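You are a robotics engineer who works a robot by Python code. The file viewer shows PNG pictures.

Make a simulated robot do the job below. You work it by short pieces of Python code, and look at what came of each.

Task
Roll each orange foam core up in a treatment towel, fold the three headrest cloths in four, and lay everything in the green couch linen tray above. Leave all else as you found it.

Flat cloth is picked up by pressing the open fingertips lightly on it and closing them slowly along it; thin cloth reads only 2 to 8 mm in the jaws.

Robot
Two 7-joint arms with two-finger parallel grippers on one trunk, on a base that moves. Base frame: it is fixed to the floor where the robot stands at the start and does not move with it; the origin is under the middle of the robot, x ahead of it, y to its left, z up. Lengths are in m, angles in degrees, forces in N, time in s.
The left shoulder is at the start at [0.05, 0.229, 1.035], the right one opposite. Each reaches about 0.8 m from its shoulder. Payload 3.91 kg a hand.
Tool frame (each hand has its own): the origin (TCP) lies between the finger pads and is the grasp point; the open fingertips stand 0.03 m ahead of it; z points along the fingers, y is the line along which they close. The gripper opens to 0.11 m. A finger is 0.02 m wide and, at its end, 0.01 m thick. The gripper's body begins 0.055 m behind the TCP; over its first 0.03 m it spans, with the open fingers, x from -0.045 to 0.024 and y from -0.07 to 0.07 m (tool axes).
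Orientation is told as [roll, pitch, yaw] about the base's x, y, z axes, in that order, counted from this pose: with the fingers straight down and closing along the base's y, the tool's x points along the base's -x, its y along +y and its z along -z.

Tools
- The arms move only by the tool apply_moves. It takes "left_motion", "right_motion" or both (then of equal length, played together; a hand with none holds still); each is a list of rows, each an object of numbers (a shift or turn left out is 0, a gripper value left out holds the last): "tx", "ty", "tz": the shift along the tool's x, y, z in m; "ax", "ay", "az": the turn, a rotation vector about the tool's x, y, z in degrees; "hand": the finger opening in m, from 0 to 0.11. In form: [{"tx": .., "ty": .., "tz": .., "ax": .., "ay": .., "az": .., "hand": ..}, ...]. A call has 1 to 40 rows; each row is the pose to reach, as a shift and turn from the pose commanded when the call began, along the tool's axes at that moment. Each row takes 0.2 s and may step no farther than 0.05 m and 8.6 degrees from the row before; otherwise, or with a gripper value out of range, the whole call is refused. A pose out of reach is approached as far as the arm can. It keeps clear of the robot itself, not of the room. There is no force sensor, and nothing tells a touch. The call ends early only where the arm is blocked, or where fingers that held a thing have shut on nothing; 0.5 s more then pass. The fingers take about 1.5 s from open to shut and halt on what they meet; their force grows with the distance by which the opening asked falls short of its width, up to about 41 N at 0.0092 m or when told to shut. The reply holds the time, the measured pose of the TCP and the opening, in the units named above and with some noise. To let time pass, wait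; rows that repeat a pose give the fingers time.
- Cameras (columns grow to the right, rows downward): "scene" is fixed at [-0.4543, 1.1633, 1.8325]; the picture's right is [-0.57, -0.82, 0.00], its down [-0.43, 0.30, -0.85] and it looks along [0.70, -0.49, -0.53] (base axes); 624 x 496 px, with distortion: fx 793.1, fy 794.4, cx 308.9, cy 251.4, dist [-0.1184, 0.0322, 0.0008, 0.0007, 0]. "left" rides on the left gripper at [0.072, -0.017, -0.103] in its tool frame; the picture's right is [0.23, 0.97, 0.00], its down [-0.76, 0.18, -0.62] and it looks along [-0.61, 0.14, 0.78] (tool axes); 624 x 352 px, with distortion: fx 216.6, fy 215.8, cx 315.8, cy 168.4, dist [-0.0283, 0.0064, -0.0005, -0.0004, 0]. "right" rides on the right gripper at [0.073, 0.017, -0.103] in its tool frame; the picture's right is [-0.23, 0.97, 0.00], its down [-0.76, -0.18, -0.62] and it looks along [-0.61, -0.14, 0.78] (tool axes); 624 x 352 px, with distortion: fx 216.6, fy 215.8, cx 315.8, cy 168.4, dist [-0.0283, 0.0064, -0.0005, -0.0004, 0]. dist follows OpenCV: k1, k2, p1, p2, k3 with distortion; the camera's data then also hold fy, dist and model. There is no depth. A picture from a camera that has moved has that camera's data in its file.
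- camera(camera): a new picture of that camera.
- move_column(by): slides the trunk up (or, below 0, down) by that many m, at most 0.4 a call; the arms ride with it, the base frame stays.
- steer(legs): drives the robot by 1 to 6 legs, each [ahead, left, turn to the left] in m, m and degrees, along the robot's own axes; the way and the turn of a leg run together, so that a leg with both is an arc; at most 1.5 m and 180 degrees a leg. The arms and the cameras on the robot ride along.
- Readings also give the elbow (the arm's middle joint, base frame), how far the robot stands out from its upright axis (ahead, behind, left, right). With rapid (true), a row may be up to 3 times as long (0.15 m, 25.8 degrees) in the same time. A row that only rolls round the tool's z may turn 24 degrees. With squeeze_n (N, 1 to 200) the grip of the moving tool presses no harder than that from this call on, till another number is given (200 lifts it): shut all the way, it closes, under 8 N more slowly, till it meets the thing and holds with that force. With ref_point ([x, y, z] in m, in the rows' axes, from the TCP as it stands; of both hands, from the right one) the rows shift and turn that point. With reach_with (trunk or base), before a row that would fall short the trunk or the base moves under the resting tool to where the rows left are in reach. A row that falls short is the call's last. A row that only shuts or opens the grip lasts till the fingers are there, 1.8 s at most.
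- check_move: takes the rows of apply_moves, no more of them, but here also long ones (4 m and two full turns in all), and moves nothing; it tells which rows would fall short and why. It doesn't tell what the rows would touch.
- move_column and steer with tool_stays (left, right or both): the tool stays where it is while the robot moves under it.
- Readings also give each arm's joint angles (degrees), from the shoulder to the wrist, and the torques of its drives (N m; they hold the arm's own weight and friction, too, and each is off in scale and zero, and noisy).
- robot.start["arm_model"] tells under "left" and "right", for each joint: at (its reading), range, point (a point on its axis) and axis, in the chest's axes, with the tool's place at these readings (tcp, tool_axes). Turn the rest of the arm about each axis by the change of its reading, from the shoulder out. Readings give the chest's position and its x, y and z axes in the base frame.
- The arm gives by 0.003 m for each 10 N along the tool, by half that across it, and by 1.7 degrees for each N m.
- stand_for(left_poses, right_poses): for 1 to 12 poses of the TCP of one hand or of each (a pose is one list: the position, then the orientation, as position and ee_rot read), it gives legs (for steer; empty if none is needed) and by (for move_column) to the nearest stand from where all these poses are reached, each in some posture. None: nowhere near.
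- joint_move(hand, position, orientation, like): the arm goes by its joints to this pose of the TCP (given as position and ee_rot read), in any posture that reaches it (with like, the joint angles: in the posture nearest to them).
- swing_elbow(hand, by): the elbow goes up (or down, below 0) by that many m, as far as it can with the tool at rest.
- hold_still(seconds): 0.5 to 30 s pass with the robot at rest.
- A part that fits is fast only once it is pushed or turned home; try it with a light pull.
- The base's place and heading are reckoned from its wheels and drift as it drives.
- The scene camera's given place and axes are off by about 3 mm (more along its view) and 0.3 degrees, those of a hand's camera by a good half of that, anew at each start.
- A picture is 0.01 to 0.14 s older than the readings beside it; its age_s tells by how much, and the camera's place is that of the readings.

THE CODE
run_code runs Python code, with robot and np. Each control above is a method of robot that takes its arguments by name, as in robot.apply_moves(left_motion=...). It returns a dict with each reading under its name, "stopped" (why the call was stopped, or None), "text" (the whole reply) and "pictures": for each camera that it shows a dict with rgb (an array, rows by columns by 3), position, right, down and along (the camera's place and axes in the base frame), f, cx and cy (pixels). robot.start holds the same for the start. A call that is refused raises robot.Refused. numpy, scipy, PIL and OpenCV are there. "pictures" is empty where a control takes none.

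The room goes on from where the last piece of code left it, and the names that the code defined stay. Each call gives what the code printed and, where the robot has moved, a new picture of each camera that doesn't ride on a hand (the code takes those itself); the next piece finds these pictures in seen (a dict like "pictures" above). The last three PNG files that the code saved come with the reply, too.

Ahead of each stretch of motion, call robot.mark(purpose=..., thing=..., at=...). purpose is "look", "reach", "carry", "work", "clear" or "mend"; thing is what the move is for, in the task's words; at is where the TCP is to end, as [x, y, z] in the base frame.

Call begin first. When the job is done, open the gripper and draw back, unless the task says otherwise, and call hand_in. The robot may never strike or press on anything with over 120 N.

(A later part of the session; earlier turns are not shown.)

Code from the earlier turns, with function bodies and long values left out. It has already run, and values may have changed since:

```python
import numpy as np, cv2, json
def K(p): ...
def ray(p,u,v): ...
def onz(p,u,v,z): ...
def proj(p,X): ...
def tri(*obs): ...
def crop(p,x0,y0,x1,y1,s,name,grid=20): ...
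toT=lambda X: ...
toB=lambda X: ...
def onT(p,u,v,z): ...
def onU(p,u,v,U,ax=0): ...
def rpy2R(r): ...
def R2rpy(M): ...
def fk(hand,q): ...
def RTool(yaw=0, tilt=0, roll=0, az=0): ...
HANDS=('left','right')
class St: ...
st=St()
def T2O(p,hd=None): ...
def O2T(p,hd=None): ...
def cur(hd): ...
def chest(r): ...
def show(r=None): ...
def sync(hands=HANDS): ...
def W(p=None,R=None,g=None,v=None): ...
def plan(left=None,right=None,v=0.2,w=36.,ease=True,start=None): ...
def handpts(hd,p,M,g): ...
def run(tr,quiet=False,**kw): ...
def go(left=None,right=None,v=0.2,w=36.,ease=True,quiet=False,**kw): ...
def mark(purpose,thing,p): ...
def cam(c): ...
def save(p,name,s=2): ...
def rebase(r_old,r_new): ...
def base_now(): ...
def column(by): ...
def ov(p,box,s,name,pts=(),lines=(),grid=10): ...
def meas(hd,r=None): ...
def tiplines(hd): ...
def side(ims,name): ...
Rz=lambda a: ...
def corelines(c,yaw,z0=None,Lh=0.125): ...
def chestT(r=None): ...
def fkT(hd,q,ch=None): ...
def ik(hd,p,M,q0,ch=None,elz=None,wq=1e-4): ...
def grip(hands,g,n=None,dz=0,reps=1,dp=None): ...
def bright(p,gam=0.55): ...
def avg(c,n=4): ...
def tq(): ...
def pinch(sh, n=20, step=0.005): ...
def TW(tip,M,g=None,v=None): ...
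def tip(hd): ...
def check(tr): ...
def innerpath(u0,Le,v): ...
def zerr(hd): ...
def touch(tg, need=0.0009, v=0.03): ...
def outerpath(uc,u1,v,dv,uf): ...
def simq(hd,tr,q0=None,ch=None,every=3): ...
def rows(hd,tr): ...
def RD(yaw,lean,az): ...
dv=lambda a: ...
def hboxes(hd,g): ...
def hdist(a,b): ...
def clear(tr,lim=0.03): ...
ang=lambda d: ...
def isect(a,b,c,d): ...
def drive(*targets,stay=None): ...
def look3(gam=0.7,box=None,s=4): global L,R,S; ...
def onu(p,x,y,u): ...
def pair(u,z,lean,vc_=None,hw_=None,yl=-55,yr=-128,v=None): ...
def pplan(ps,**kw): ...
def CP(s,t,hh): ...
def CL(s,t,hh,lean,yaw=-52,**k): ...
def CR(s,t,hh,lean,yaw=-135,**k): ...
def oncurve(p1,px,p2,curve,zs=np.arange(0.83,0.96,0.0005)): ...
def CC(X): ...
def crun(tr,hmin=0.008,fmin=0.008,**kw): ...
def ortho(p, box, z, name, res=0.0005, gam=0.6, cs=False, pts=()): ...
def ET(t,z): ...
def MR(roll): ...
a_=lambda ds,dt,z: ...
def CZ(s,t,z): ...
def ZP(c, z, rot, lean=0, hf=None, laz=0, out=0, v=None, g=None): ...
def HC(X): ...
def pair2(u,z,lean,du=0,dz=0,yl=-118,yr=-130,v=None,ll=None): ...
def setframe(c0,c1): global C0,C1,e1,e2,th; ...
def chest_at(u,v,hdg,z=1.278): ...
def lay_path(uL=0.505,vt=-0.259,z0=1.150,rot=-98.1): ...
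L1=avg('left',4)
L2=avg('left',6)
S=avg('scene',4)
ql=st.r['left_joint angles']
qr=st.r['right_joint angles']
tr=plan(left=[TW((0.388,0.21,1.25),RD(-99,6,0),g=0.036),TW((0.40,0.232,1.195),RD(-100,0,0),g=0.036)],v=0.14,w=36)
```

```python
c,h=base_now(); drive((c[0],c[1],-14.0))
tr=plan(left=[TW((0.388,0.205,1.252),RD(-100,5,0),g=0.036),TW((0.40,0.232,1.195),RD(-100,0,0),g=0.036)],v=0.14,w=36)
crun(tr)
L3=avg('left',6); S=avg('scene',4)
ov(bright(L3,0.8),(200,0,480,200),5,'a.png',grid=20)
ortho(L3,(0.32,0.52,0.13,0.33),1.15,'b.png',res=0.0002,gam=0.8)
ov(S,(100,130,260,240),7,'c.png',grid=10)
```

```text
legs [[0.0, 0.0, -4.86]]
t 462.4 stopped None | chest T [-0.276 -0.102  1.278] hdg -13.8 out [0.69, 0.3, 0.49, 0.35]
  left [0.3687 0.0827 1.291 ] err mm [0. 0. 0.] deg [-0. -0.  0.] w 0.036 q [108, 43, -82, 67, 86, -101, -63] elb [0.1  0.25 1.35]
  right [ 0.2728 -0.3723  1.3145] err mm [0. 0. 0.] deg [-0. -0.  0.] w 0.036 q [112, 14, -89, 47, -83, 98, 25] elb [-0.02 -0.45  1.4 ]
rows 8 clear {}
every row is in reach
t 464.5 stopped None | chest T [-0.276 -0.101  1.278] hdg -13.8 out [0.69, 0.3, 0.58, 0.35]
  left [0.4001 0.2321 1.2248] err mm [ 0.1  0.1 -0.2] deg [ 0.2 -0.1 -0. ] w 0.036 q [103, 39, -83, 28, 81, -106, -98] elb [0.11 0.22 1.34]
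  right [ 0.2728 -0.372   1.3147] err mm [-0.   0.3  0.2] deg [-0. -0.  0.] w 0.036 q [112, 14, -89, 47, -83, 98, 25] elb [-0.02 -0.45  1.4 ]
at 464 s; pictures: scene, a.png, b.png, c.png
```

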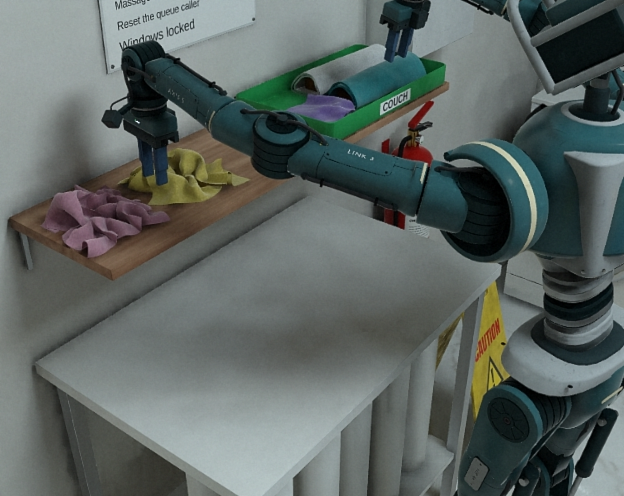

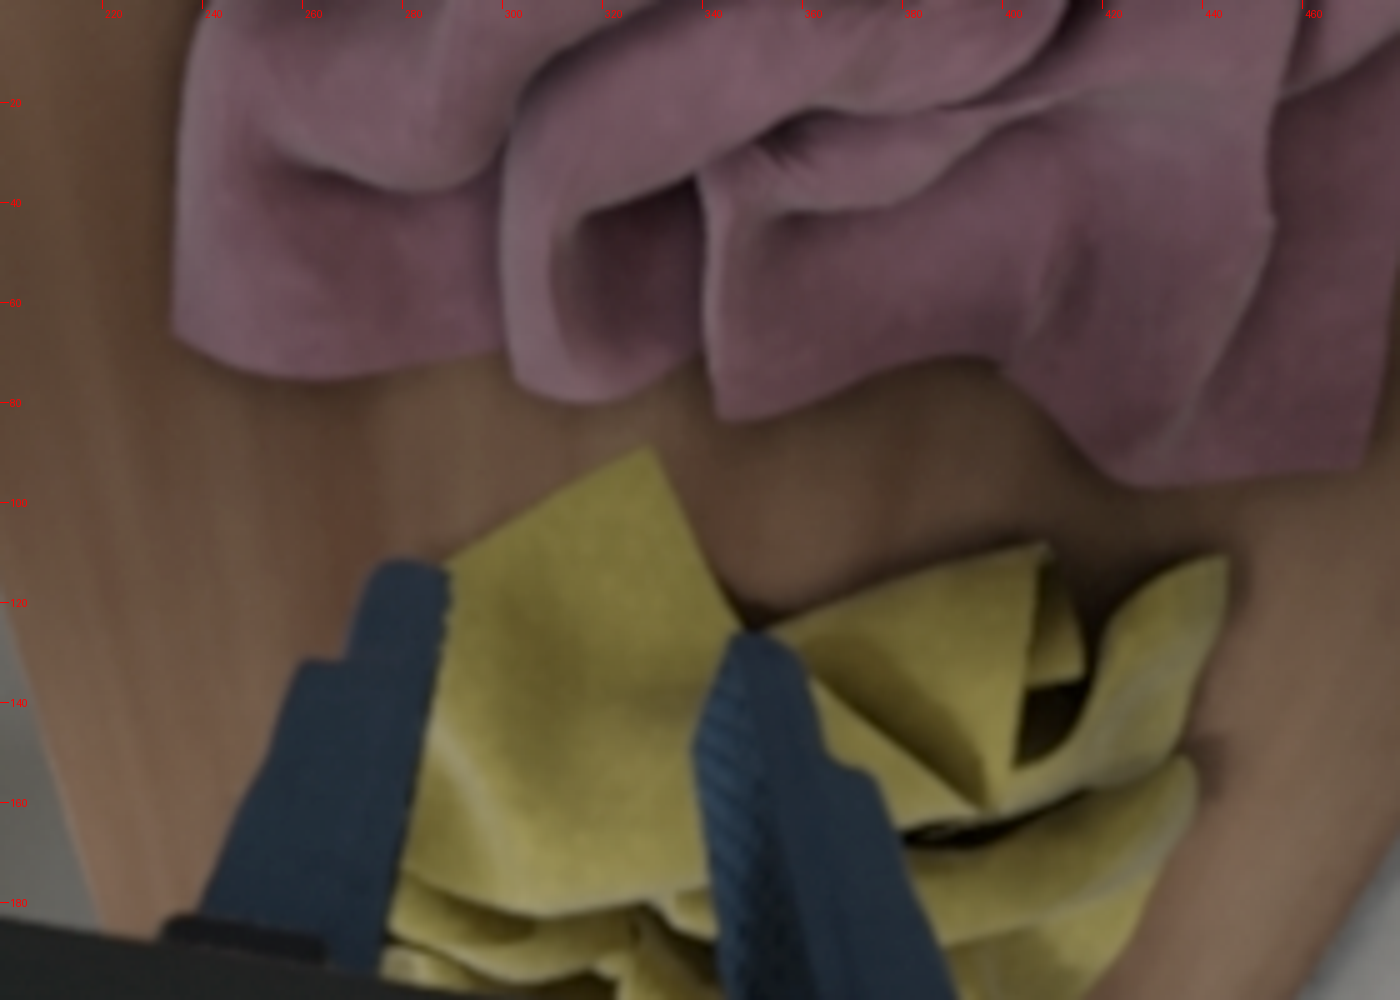

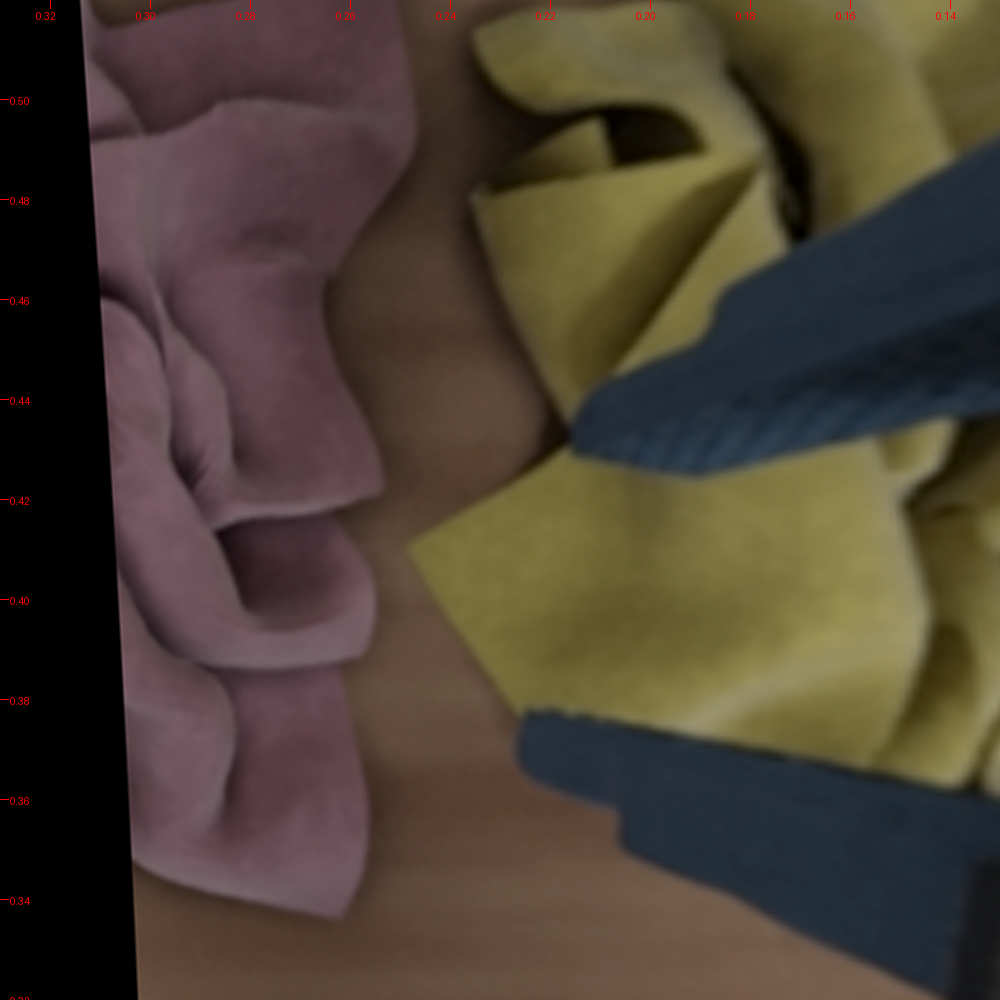

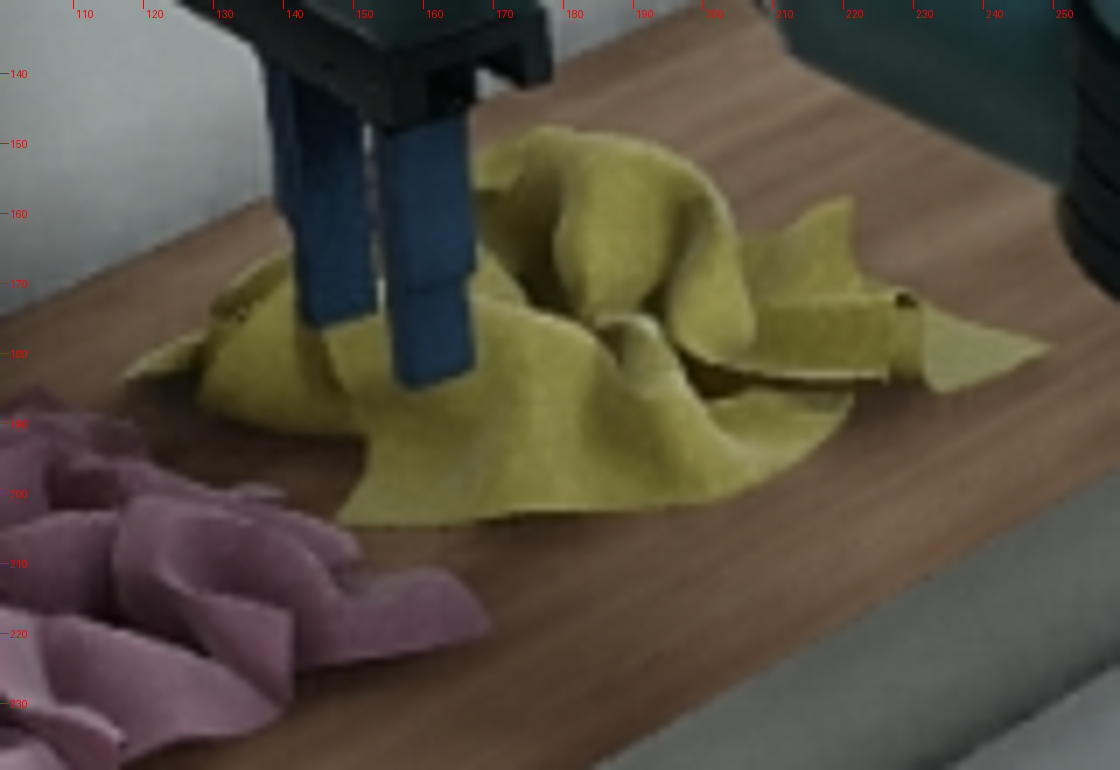

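```python
def pinch2(sh,other={},n=20,step=0.005):
    # sh: hands that close (with shift); other: hand -> shift, without closing
    g0={hd:cur(hd)[2] for hd in sh}; N=int(np.ceil(max(g0.values())/step)); tr={}
    for hd,d in sh.items():
        p,M,_=cur(hd); tr[hd]=[(p+np.array(d)*(i+1)/N,M,g0[hd]*(1-(i+1)/N)) for i in range(N)]; tr[hd]+=[tr[hd][-1]]
    for hd,d in other.items():
        p,M,g=cur(hd); tr[hd]=[(p+np.array(d)*(i+1)/N,M,g) for i in range(N)]; tr[hd]+=[tr[hd][-1]]
    return run(tr,squeeze_n=n)
FL=onz(L3,329.5,88.5,1.149); print(FL)
pL=FL[:2]+0.0245*np.array(dv(-101))[:2]; print(pL)
M=RD(-101,0,0)
tr=plan(left=[TW((*pL,1.158),M,g=0.035,v=0.08),TW((*pL,1.143),M,g=0.035,v=0.03)])
crun(tr); print('press',zerr('left'))
L=avg('left',4); ov(bright(L,0.8),(240,50,400,190),7,'a.png',grid=20)
```

```text
[0.4111 0.2485 1.149 ]
[0.4064 0.2245]
rows 6 clear {('left', 'tip', 'shelf'): (-0.006, 5), ('left', 'fing', 'shelf'): (0.024, 5)}
every row is in reach
t 466.5 stopped None | chest T [-0.277 -0.102  1.277] hdg -13.8 out [0.69, 0.3, 0.58, 0.35]
  left [0.4058 0.2242 1.1769] err mm [-0.6 -0.3  3.9] deg [-0.4 -0.3 -0.2] w 0.0356 q [98, 41, -86, 32, 86, -100, -96] elb [0.11 0.23 1.31]
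  right [ 0.2719 -0.3724  1.3148] err mm [-0.9 -0.   0.3] deg [-0.  -0.1  0. ] w 0.036 q [113, 14, -89, 47, -83, 98, 25] elb [-0.02 -0.45  1.4 ]
press 0.0038999999999997925
at 466 s; pictures: scene, a.png
```

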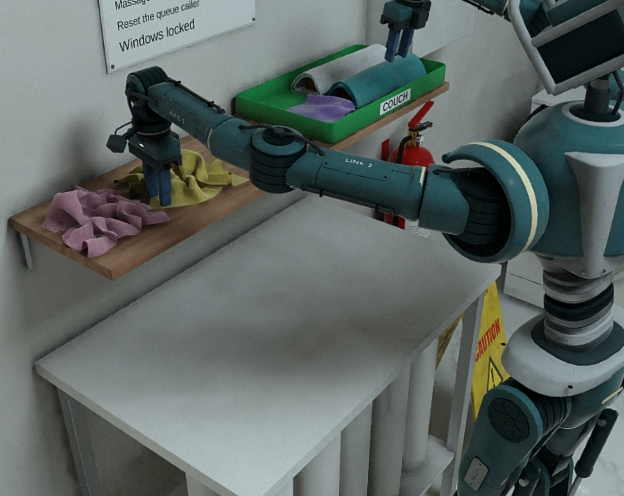

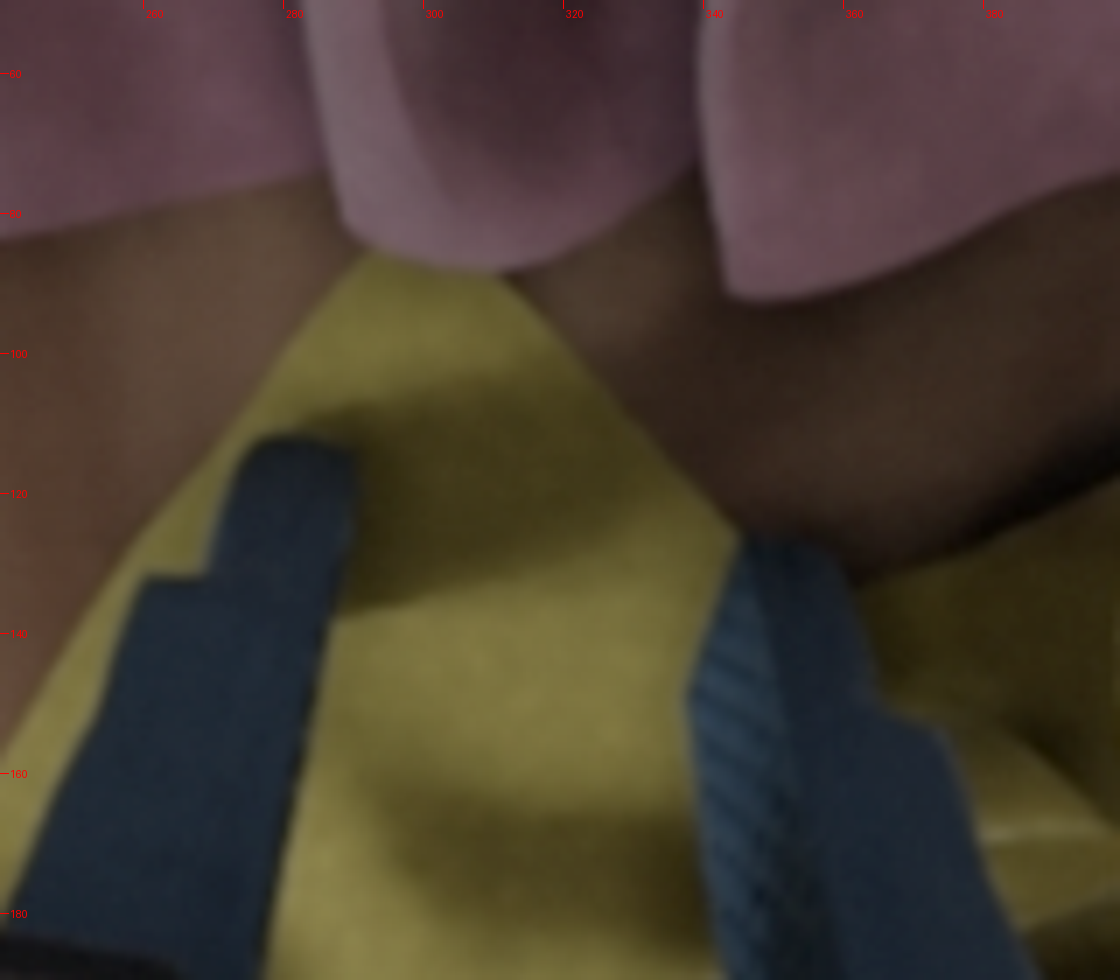

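```python
for px in [(299,76.5),(292,86),(241,153),(311,89),(345,126),(282,112),(290,116),(345,127),(352,127)]: print(px,onz(L,*px,1.149).round(4))
ortho(L,(0.35,0.46,0.18,0.29),1.149,'a.png',res=0.00013,gam=0.7,pts=[tip('left')])
```

```text
(299, 76.5) [0.3951 0.262  1.149 ]
(292, 86) [0.3909 0.2564 1.149 ]
(241, 153) [0.352  0.2068 1.149 ]
(311, 89) [0.4022 0.255  1.149 ]
(345, 126) [0.4255 0.231  1.149 ]
(282, 112) [0.384  0.2397 1.149 ]
(290, 116) [0.389  0.2371 1.149 ]
(345, 127) [0.4256 0.2302 1.149 ]
(352, 127) [0.4303 0.2304 1.149 ]
at 466 s; pictures: a.png
```

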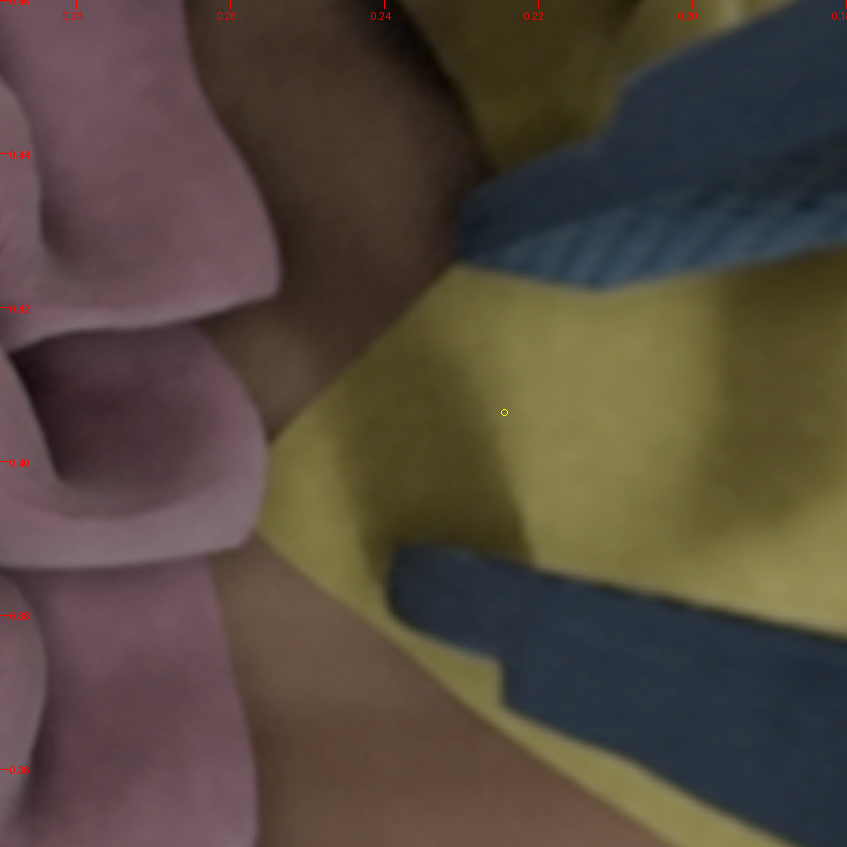

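```python
M=RD(-95,0,0); p0=tip('left')
tr=plan(left=[TW((p0[0],p0[1],1.1535),RD(-100,0,0),v=0.04),TW((0.3985,0.2365,1.1535),M,v=0.05),TW((0.3985,0.2365,1.1435),M,v=0.03)])
crun(tr); print('press',zerr('left'))
L=avg('left',4); ortho(L,(0.35,0.46,0.18,0.29),1.149,'a.png',res=0.00013,gam=0.7,pts=[tip('left')])
```

```text
rows 6 clear {('left', 'tip', 'shelf'): (-0.0055, 5), ('left', 'fing', 'shelf'): (0.0245, 5)}
every row is in reach
t 468.0 stopped None | chest T [-0.277 -0.101  1.277] hdg -13.8 out [0.69, 0.3, 0.59, 0.35]
  left [0.3989 0.2366 1.1766] err mm [0.4 0.1 3.1] deg [-0.  -0.2 -0. ] w 0.0356 q [98, 44, -86, 36, 85, -100, -89] elb [0.1  0.25 1.31]
  right [ 0.2724 -0.3722  1.3148] err mm [-0.4  0.1  0.3] deg [-0.  -0.1  0. ] w 0.036 q [113, 14, -89, 47, -83, 98, 25] elb [-0.02 -0.45  1.4 ]
press 0.0030999999999998806
at 468 s; pictures: scene, a.png
```

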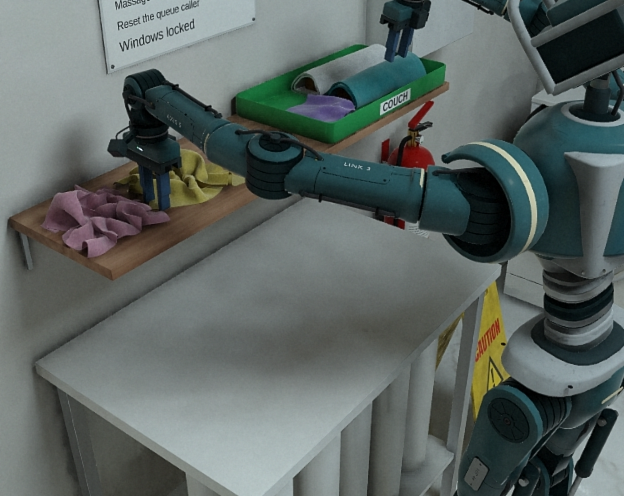

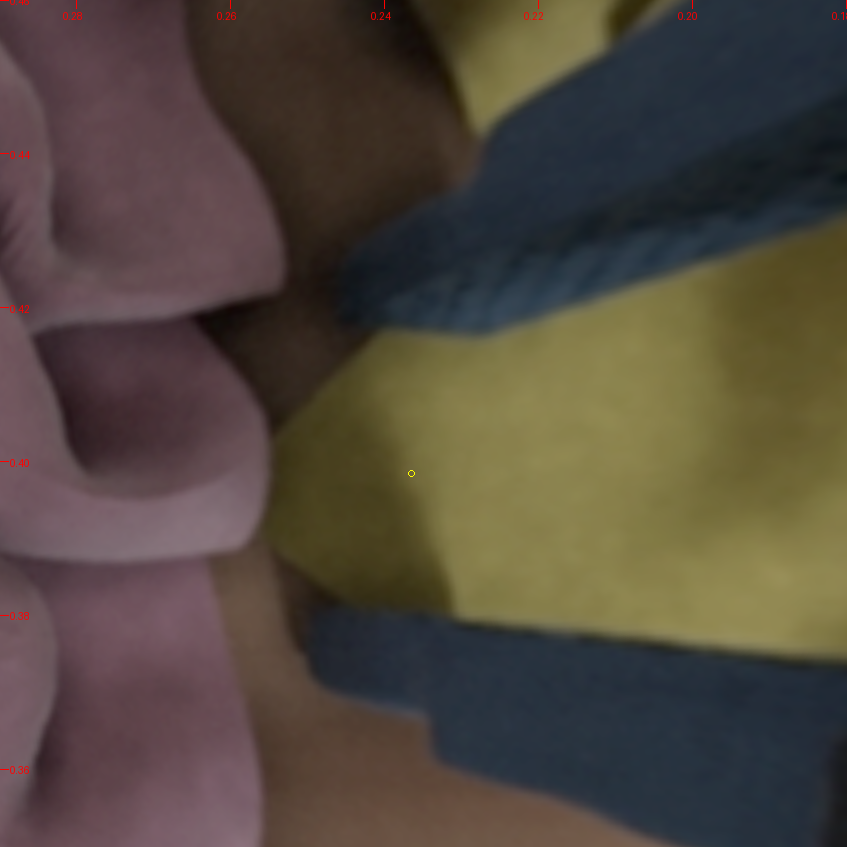

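```python
pinch2({'left':[0,0,0]},{'right':[0.018,0.003,-0.004]})
L=avg('left',4); ov(bright(L,0.7),(240,50,400,190),7,'a.png',grid=20)
```

```text
t 471.1 stopped None | chest T [-0.277 -0.102  1.277] hdg -13.8 out [0.71, 0.3, 0.59, 0.32]
  left [0.3983 0.2365 1.1767] err mm [-0.2 -0.   3.2] deg [-0.2 -0.1  0.1] w 0.0 q [98, 44, -85, 36, 85, -101, -89] elb [0.1  0.25 1.31]
  right [ 0.2911 -0.3677  1.3102] err mm [ 0.3  1.6 -0.3] deg [0.  0.  0.1] w 0.036 q [112, 8, -90, 37, -84, 98, 20] elb [-0.01 -0.43  1.39]
at 471 s; pictures: scene, a.png
```

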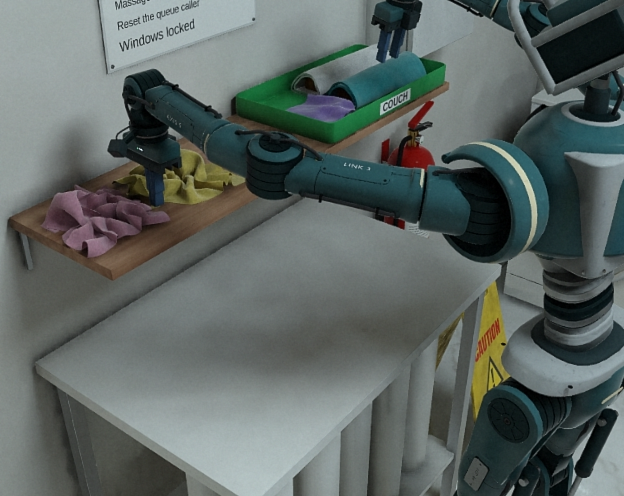

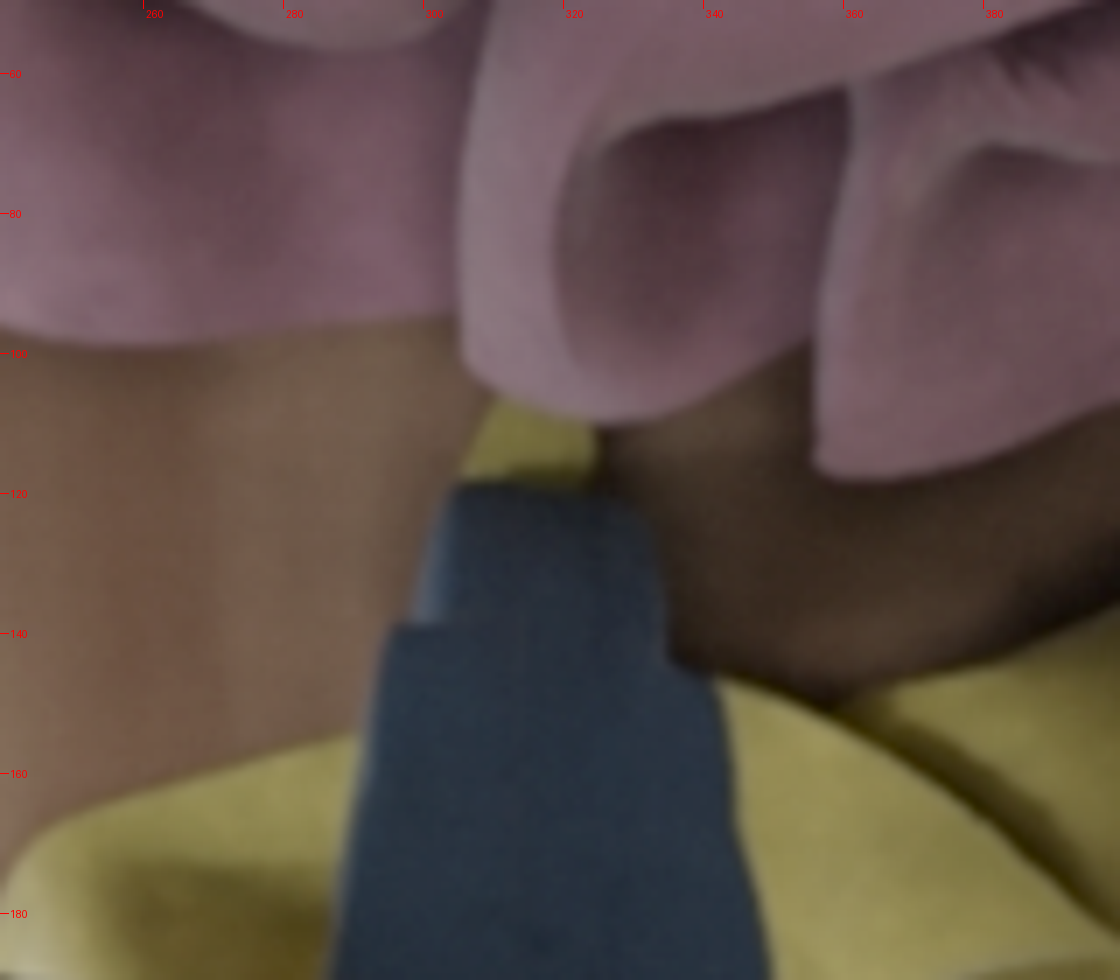

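```python
def widths(n=6):
    rs=[robot.camera(camera='left') for _ in range(n)]
    return {hd:[r.get(hd+'_grip_width') for r in rs] for hd in HANDS}
print(widths())
S=avg('scene',6); ov(S,(120,150,210,225),12,'a.png',grid=10)
ortho(L,(0.35,0.46,0.18,0.29),1.149,'b.png',res=0.00013,gam=0.7,pts=[tip('left')])
```

```text
{'left': [None, None, None, None, None, None], 'right': [None, None, None, None, None, None]}
at 471 s; pictures: a.png, b.png
```

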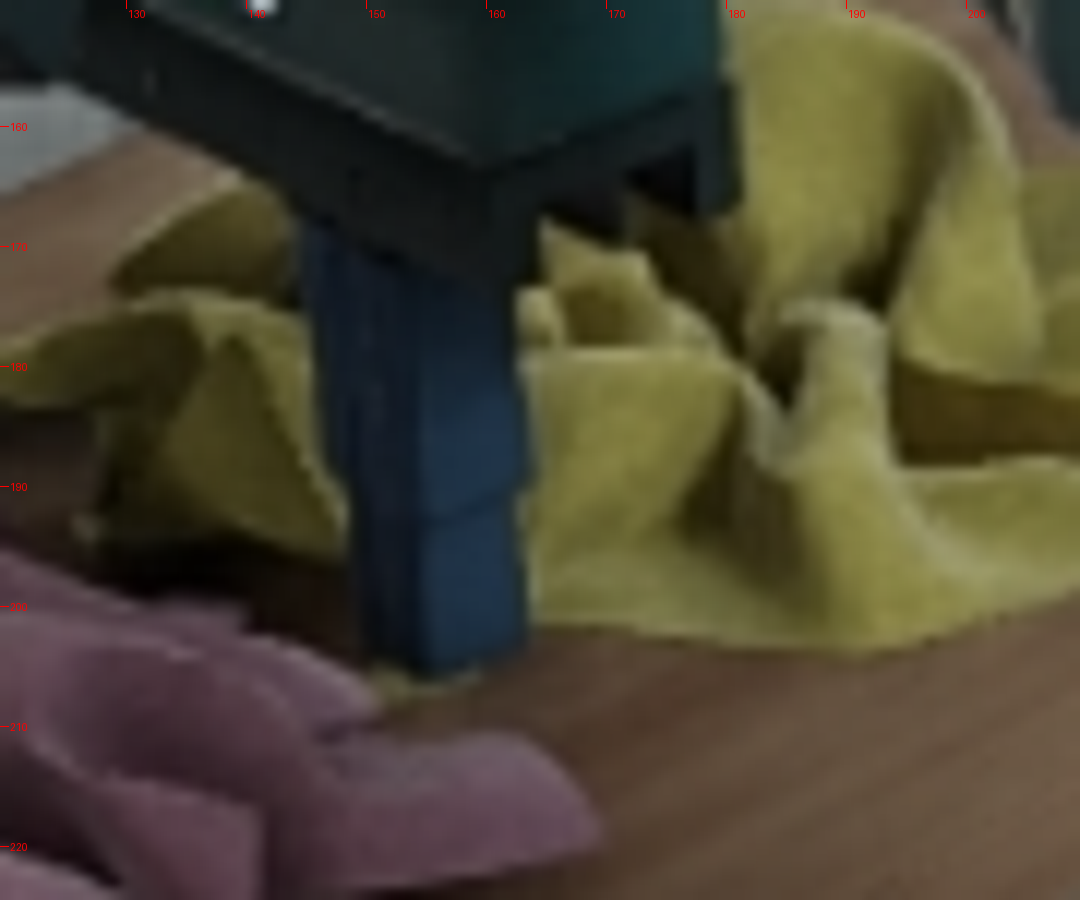

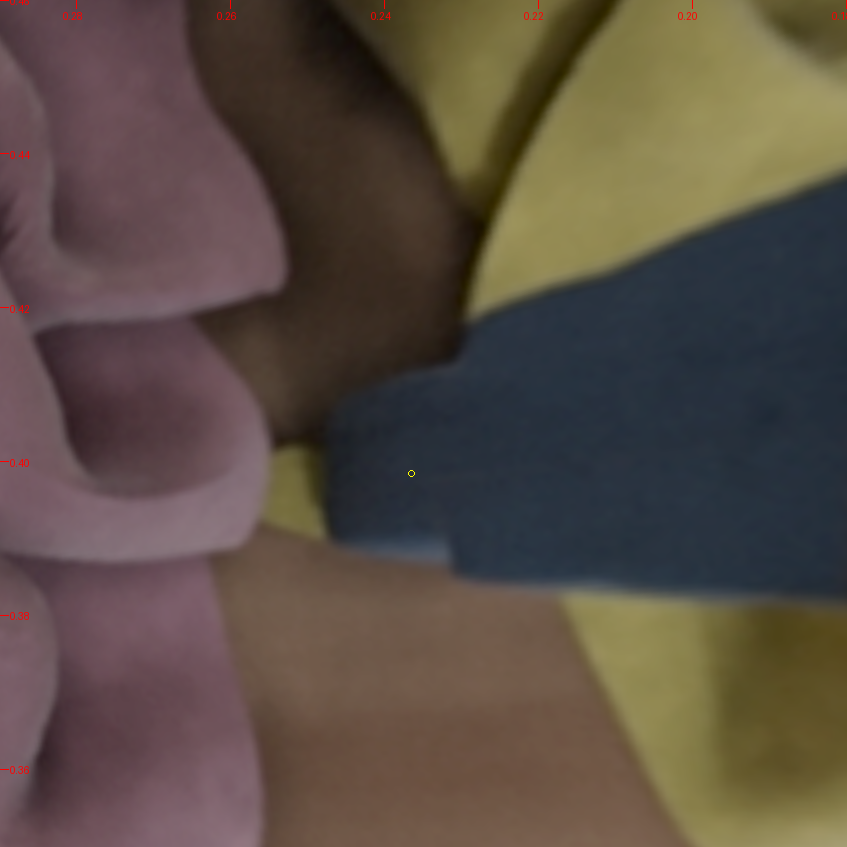

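```python
mark('carry','yellow headrest cloth, front-left corner',(0.36,0.23,1.205))
p0=tip('left')
tr=plan(left=[TW((p0[0]-0.003,p0[1]-0.004,1.167),RD(-95,3,0),v=0.05)])
crun(tr)
L=avg('left',4); ov(bright(L,0.7),(240,50,400,190),7,'a.png',grid=20)
S=avg('scene',6); ov(S,(120,150,210,225),12,'b.png',grid=10)
```

```text
rows 4 clear {('left', 'tip', 'shelf'): (-0.0016, 0), ('left', 'fing', 'shelf'): (0.0284, 0)}
every row is in reach
t 472.2 stopped None | chest T [-0.276 -0.101  1.277] hdg -13.8 out [0.71, 0.3, 0.58, 0.32]
  left [0.3945 0.2332 1.197 ] err mm [0.5 0.7 0. ] deg [0.1 0.1 0.1] w 0.0 q [100, 47, -84, 43, 84, -101, -85] elb [0.09 0.26 1.32]
  right [ 0.2917 -0.3676  1.31  ] err mm [ 0.9  1.7 -0.5] deg [-0. -0.  0.] w 0.036 q [112, 8, -90, 37, -84, 98, 20] elb [-0.01 -0.43  1.39]
at 472 s; pictures: scene, a.png, b.png
```

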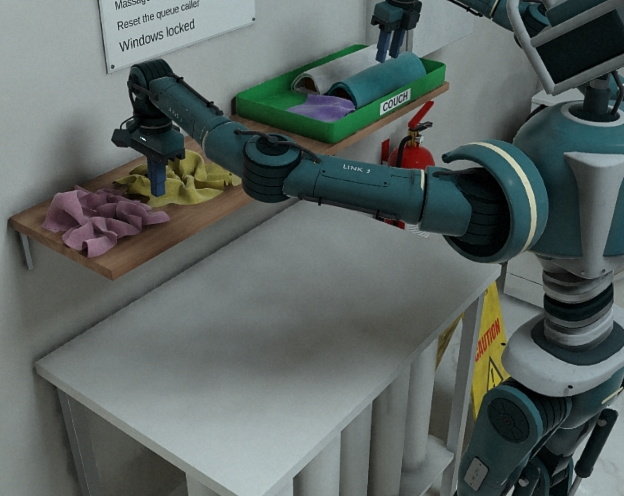

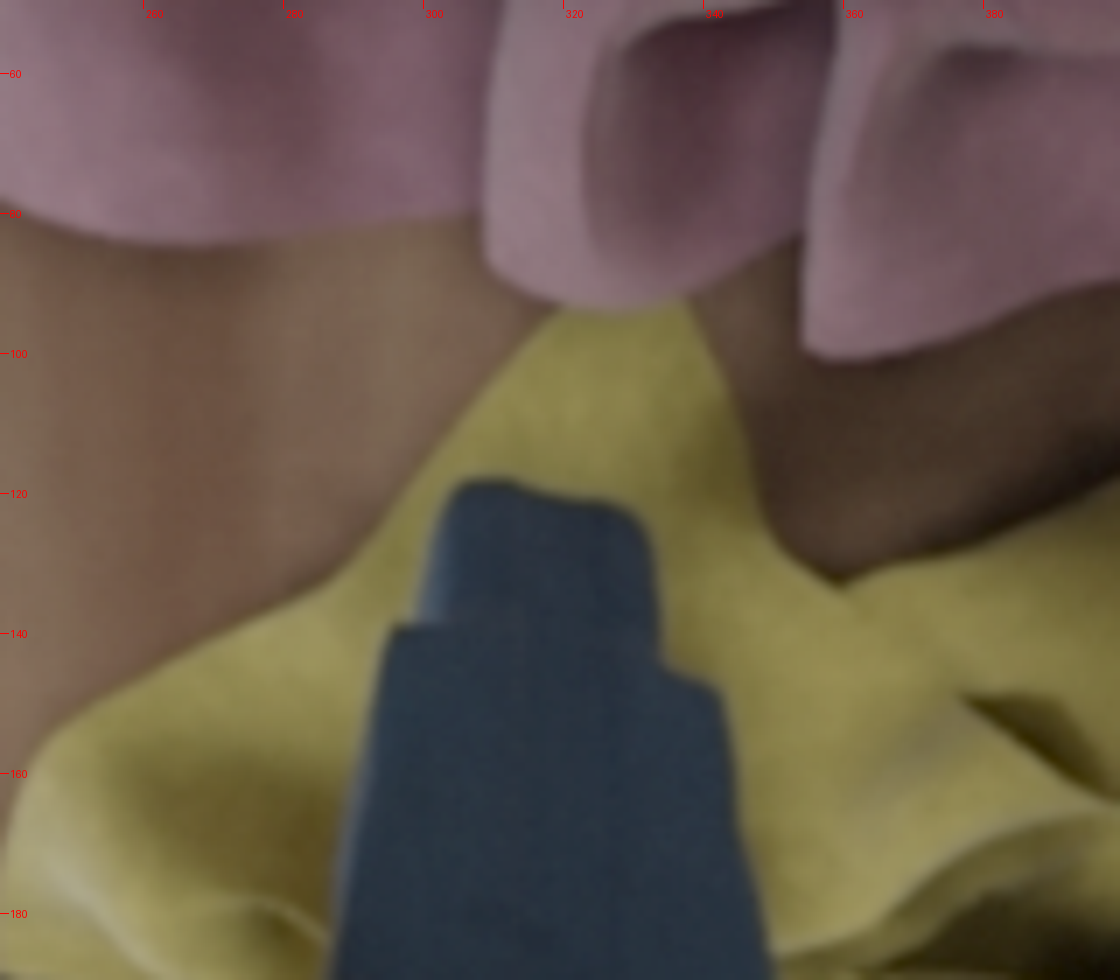

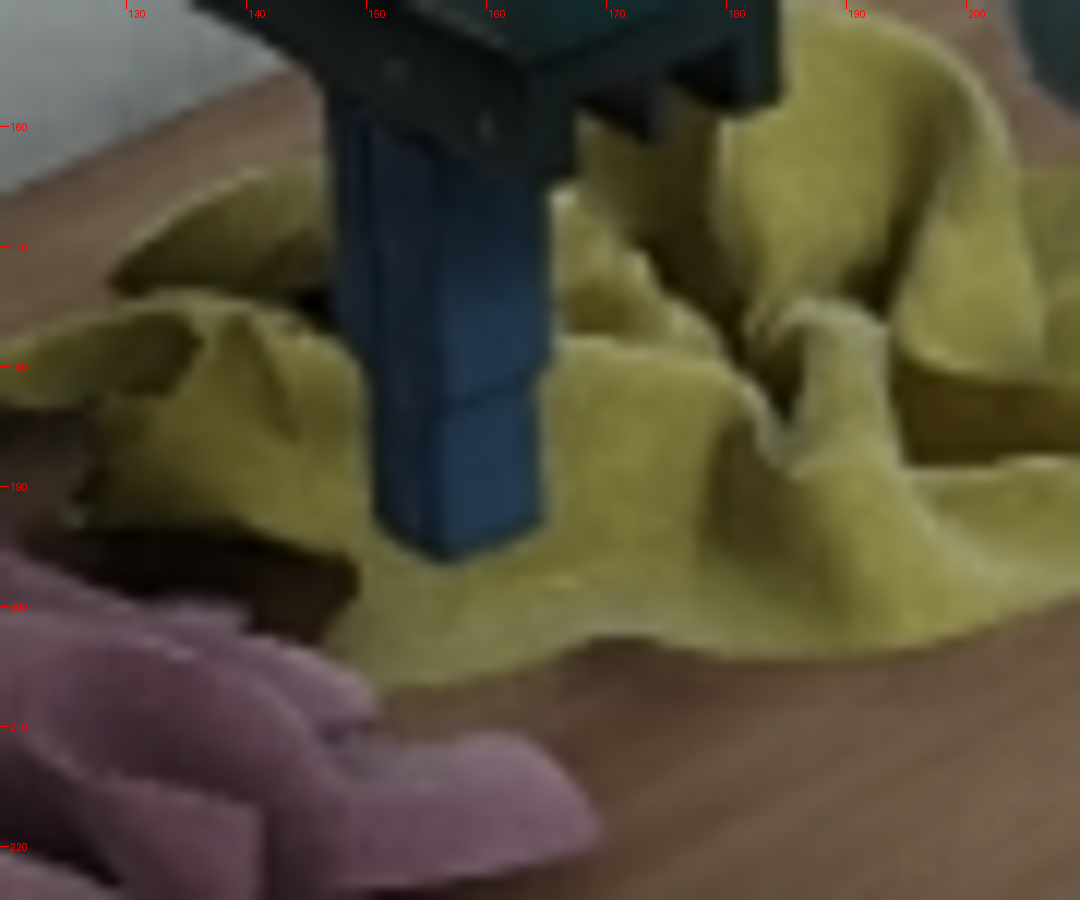

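```python
ortho(L,(0.27,0.47,0.13,0.31),1.149,'a.png',res=0.0002,gam=0.7,pts=[tip('left')])
ov(S,(100,130,260,240),7,'b.png',grid=10)
```

```text
at 472 s; pictures: a.png, b.png
```

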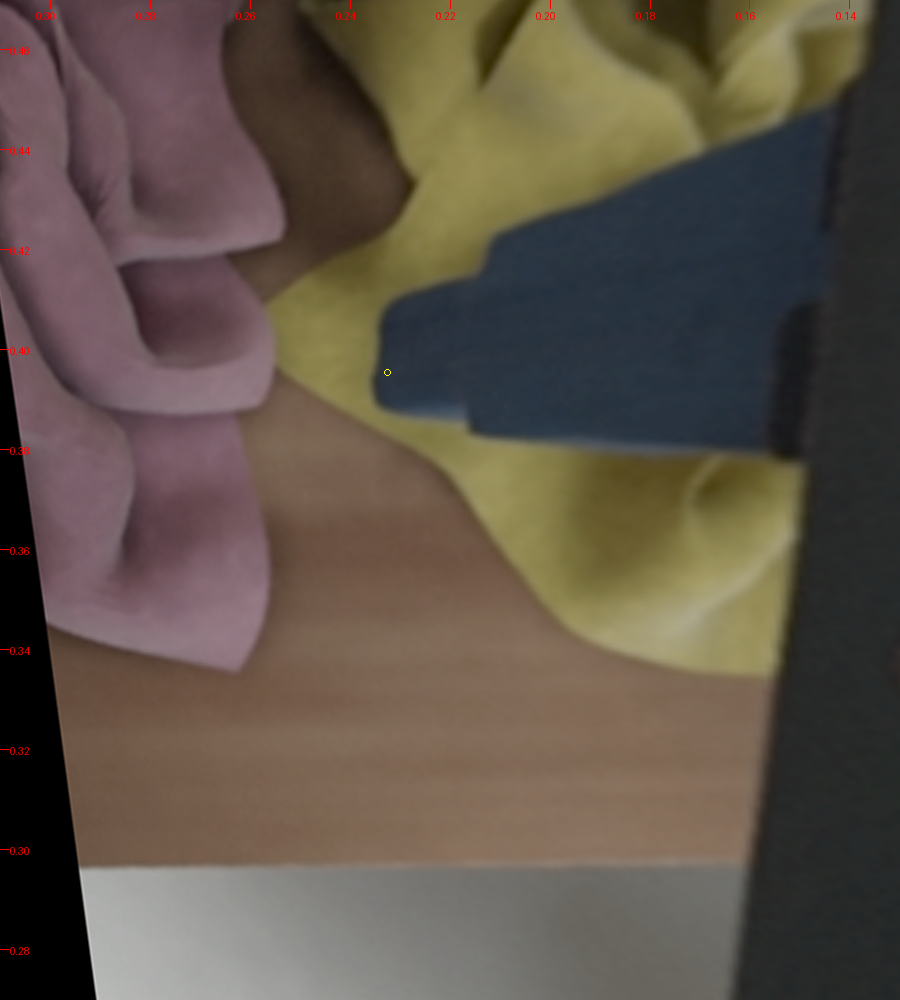

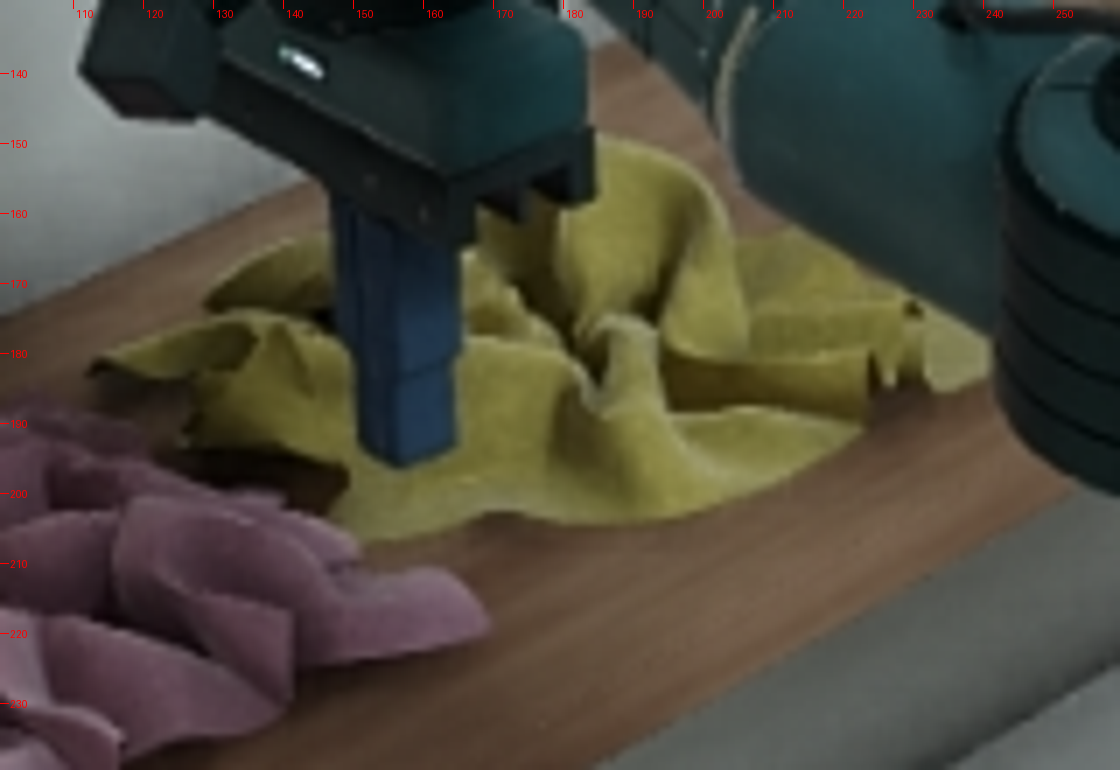

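```python
mark('mend','yellow headrest cloth, front-left corner',(0.309,0.217,1.176))
zt=1.144
tr=plan(left=[TW((0.400,0.229,1.156),RD(-95,0,0),g=0.016,v=0.05),TW((0.400,0.229,zt),RD(-95,0,0),v=0.03)])
crun(tr,quiet=True); print('press',zerr('left'))
tr=plan(left=[TW((0.378,0.214,zt),RD(-82,0,0)),TW((0.343,0.212,zt),RD(-52,0,0)),TW((0.310,0.217,zt),RD(-24,0,0))],v=0.06,w=36)
crun(tr); print('press',zerr('left'))
L=avg('left',4); S=avg('scene',4)
ortho(L,(0.22,0.42,0.12,0.30),1.149,'a.png',res=0.0002,gam=0.7,pts=[tip('left')])
ov(S,(100,130,260,250),7,'b.png',grid=10)
```

```text
rows 5 clear {('left', 'tip', 'shelf'): (-0.005, 4), ('left', 'fing', 'shelf'): (0.025, 4)}
every row is in reach
press 0.0025999999999997137
rows 12 clear {('left', 'tip', 'shelf'): (-0.005, 11), ('left', 'fing', 'shelf'): (0.025, 11)}
every row is in reach
t 476.1 stopped None | chest T [-0.276 -0.101  1.278] hdg -13.8 out [0.71, 0.3, 0.56, 0.32]
  left [0.3111 0.2167 1.1772] err mm [ 1.1 -0.3  3.2] deg [-0.3 -0.3 -0.2] w 0.0158 q [96, 64, -83, 77, 90, -103, 3] elb [0.04 0.33 1.3 ]
  right [ 0.2914 -0.3679  1.3099] err mm [ 0.7  1.4 -0.6] deg [-0. -0.  0.] w 0.036 q [112, 8, -90, 37, -84, 98, 20] elb [-0.01 -0.43  1.39]
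press 0.0032000000000000917
at 476 s; pictures: scene, a.png, b.png
```

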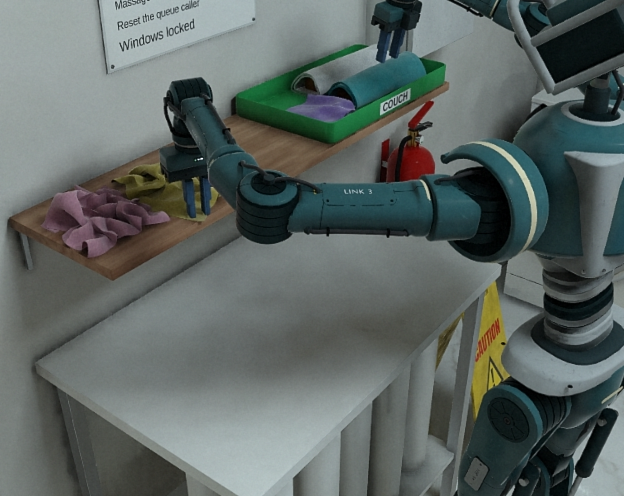

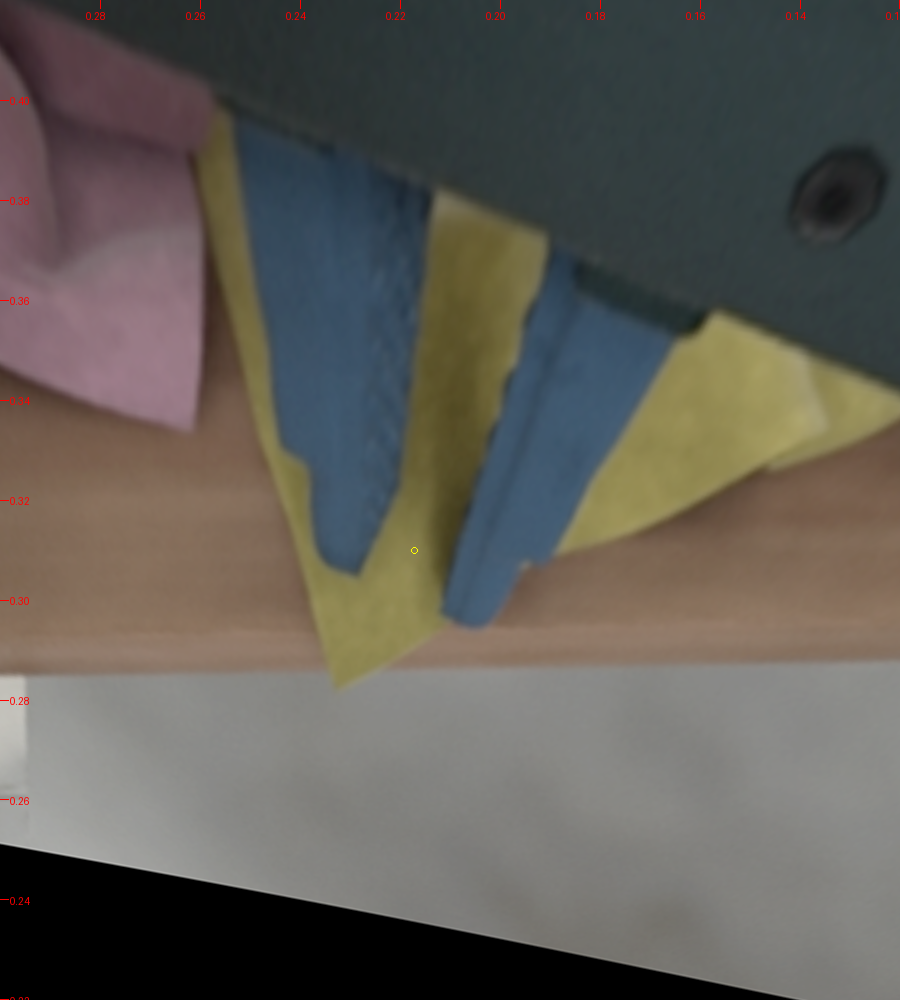

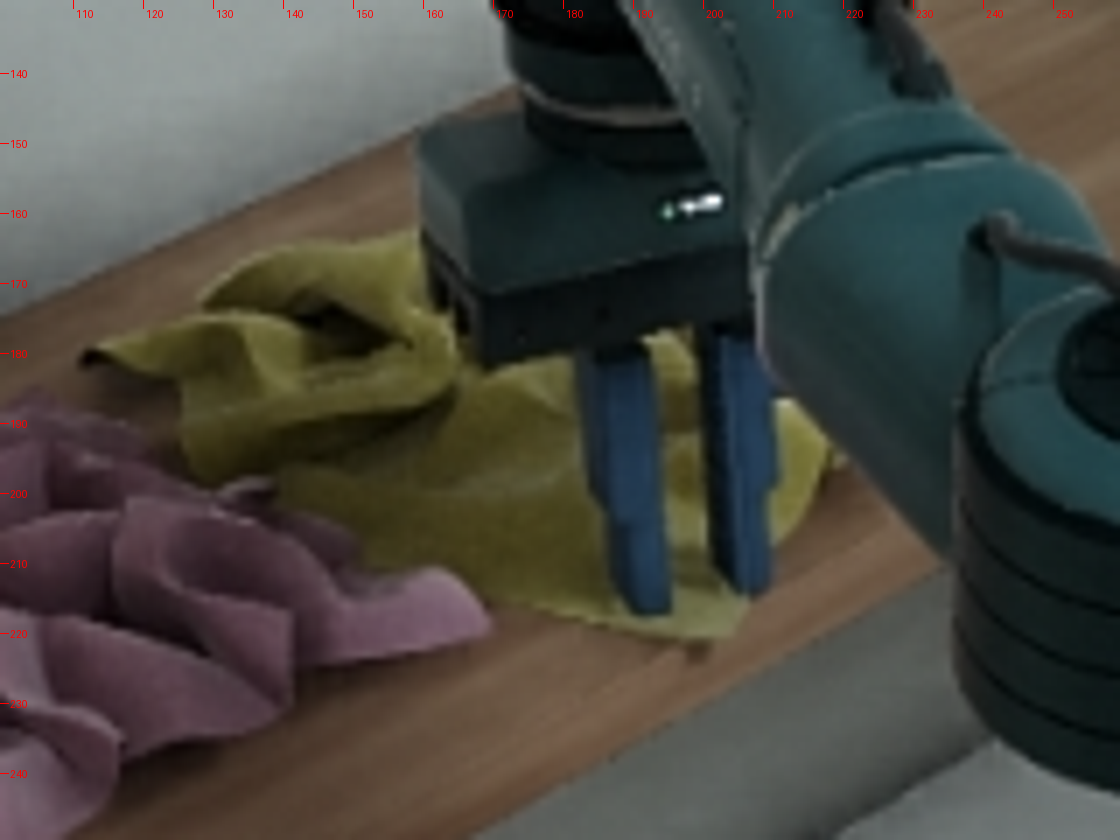

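```python
tr=plan(left=[TW((0.3015,0.217,zt),RD(-17,0,0),v=0.04)]); crun(tr,quiet=True)
L=avg('left',4); ortho(L,(0.24,0.34,0.17,0.27),1.149,'a.png',res=0.00013,gam=0.7,pts=[tip('left')])
mark('reach','yellow headrest cloth, front-left corner',(0.281,0.224,1.168))
tr=plan(left=[TW((0.3005,0.217,1.160),RD(-15,0,0),g=0.02,v=0.05),TW((0.280,0.223,1.160),RD(0,0,0),g=0.046,v=0.06)]); crun(tr)
L=avg('left',4); ortho(L,(0.24,0.34,0.17,0.27),1.149,'b.png',res=0.00013,gam=0.7,pts=[tip('left')])
```

```text
rows 2 clear {('left', 'tip', 'shelf'): (-0.005, 1), ('left', 'fing', 'shelf'): (0.025, 1)}
every row is in reach
rows 5 clear {('left', 'tip', 'shelf'): (0.0017, 0)}
every row is in reach
t 478.6 stopped None | chest T [-0.276 -0.101  1.278] hdg -13.8 out [0.71, 0.3, 0.57, 0.32]
  left [0.2801 0.2231 1.19  ] err mm [0.1 0.1 0. ] deg [-0.  -0.1 -0.2] w 0.0461 q [97, 69, -81, 85, 91, -106, 30] elb [0.02 0.35 1.3 ]
  right [ 0.2918 -0.368   1.3102] err mm [ 1.1  1.3 -0.3] deg [-0. -0.  0.] w 0.036 q [112, 8, -90, 37, -84, 98, 20] elb [-0.01 -0.43  1.39]
at 479 s; pictures: scene, a.png, b.png
```

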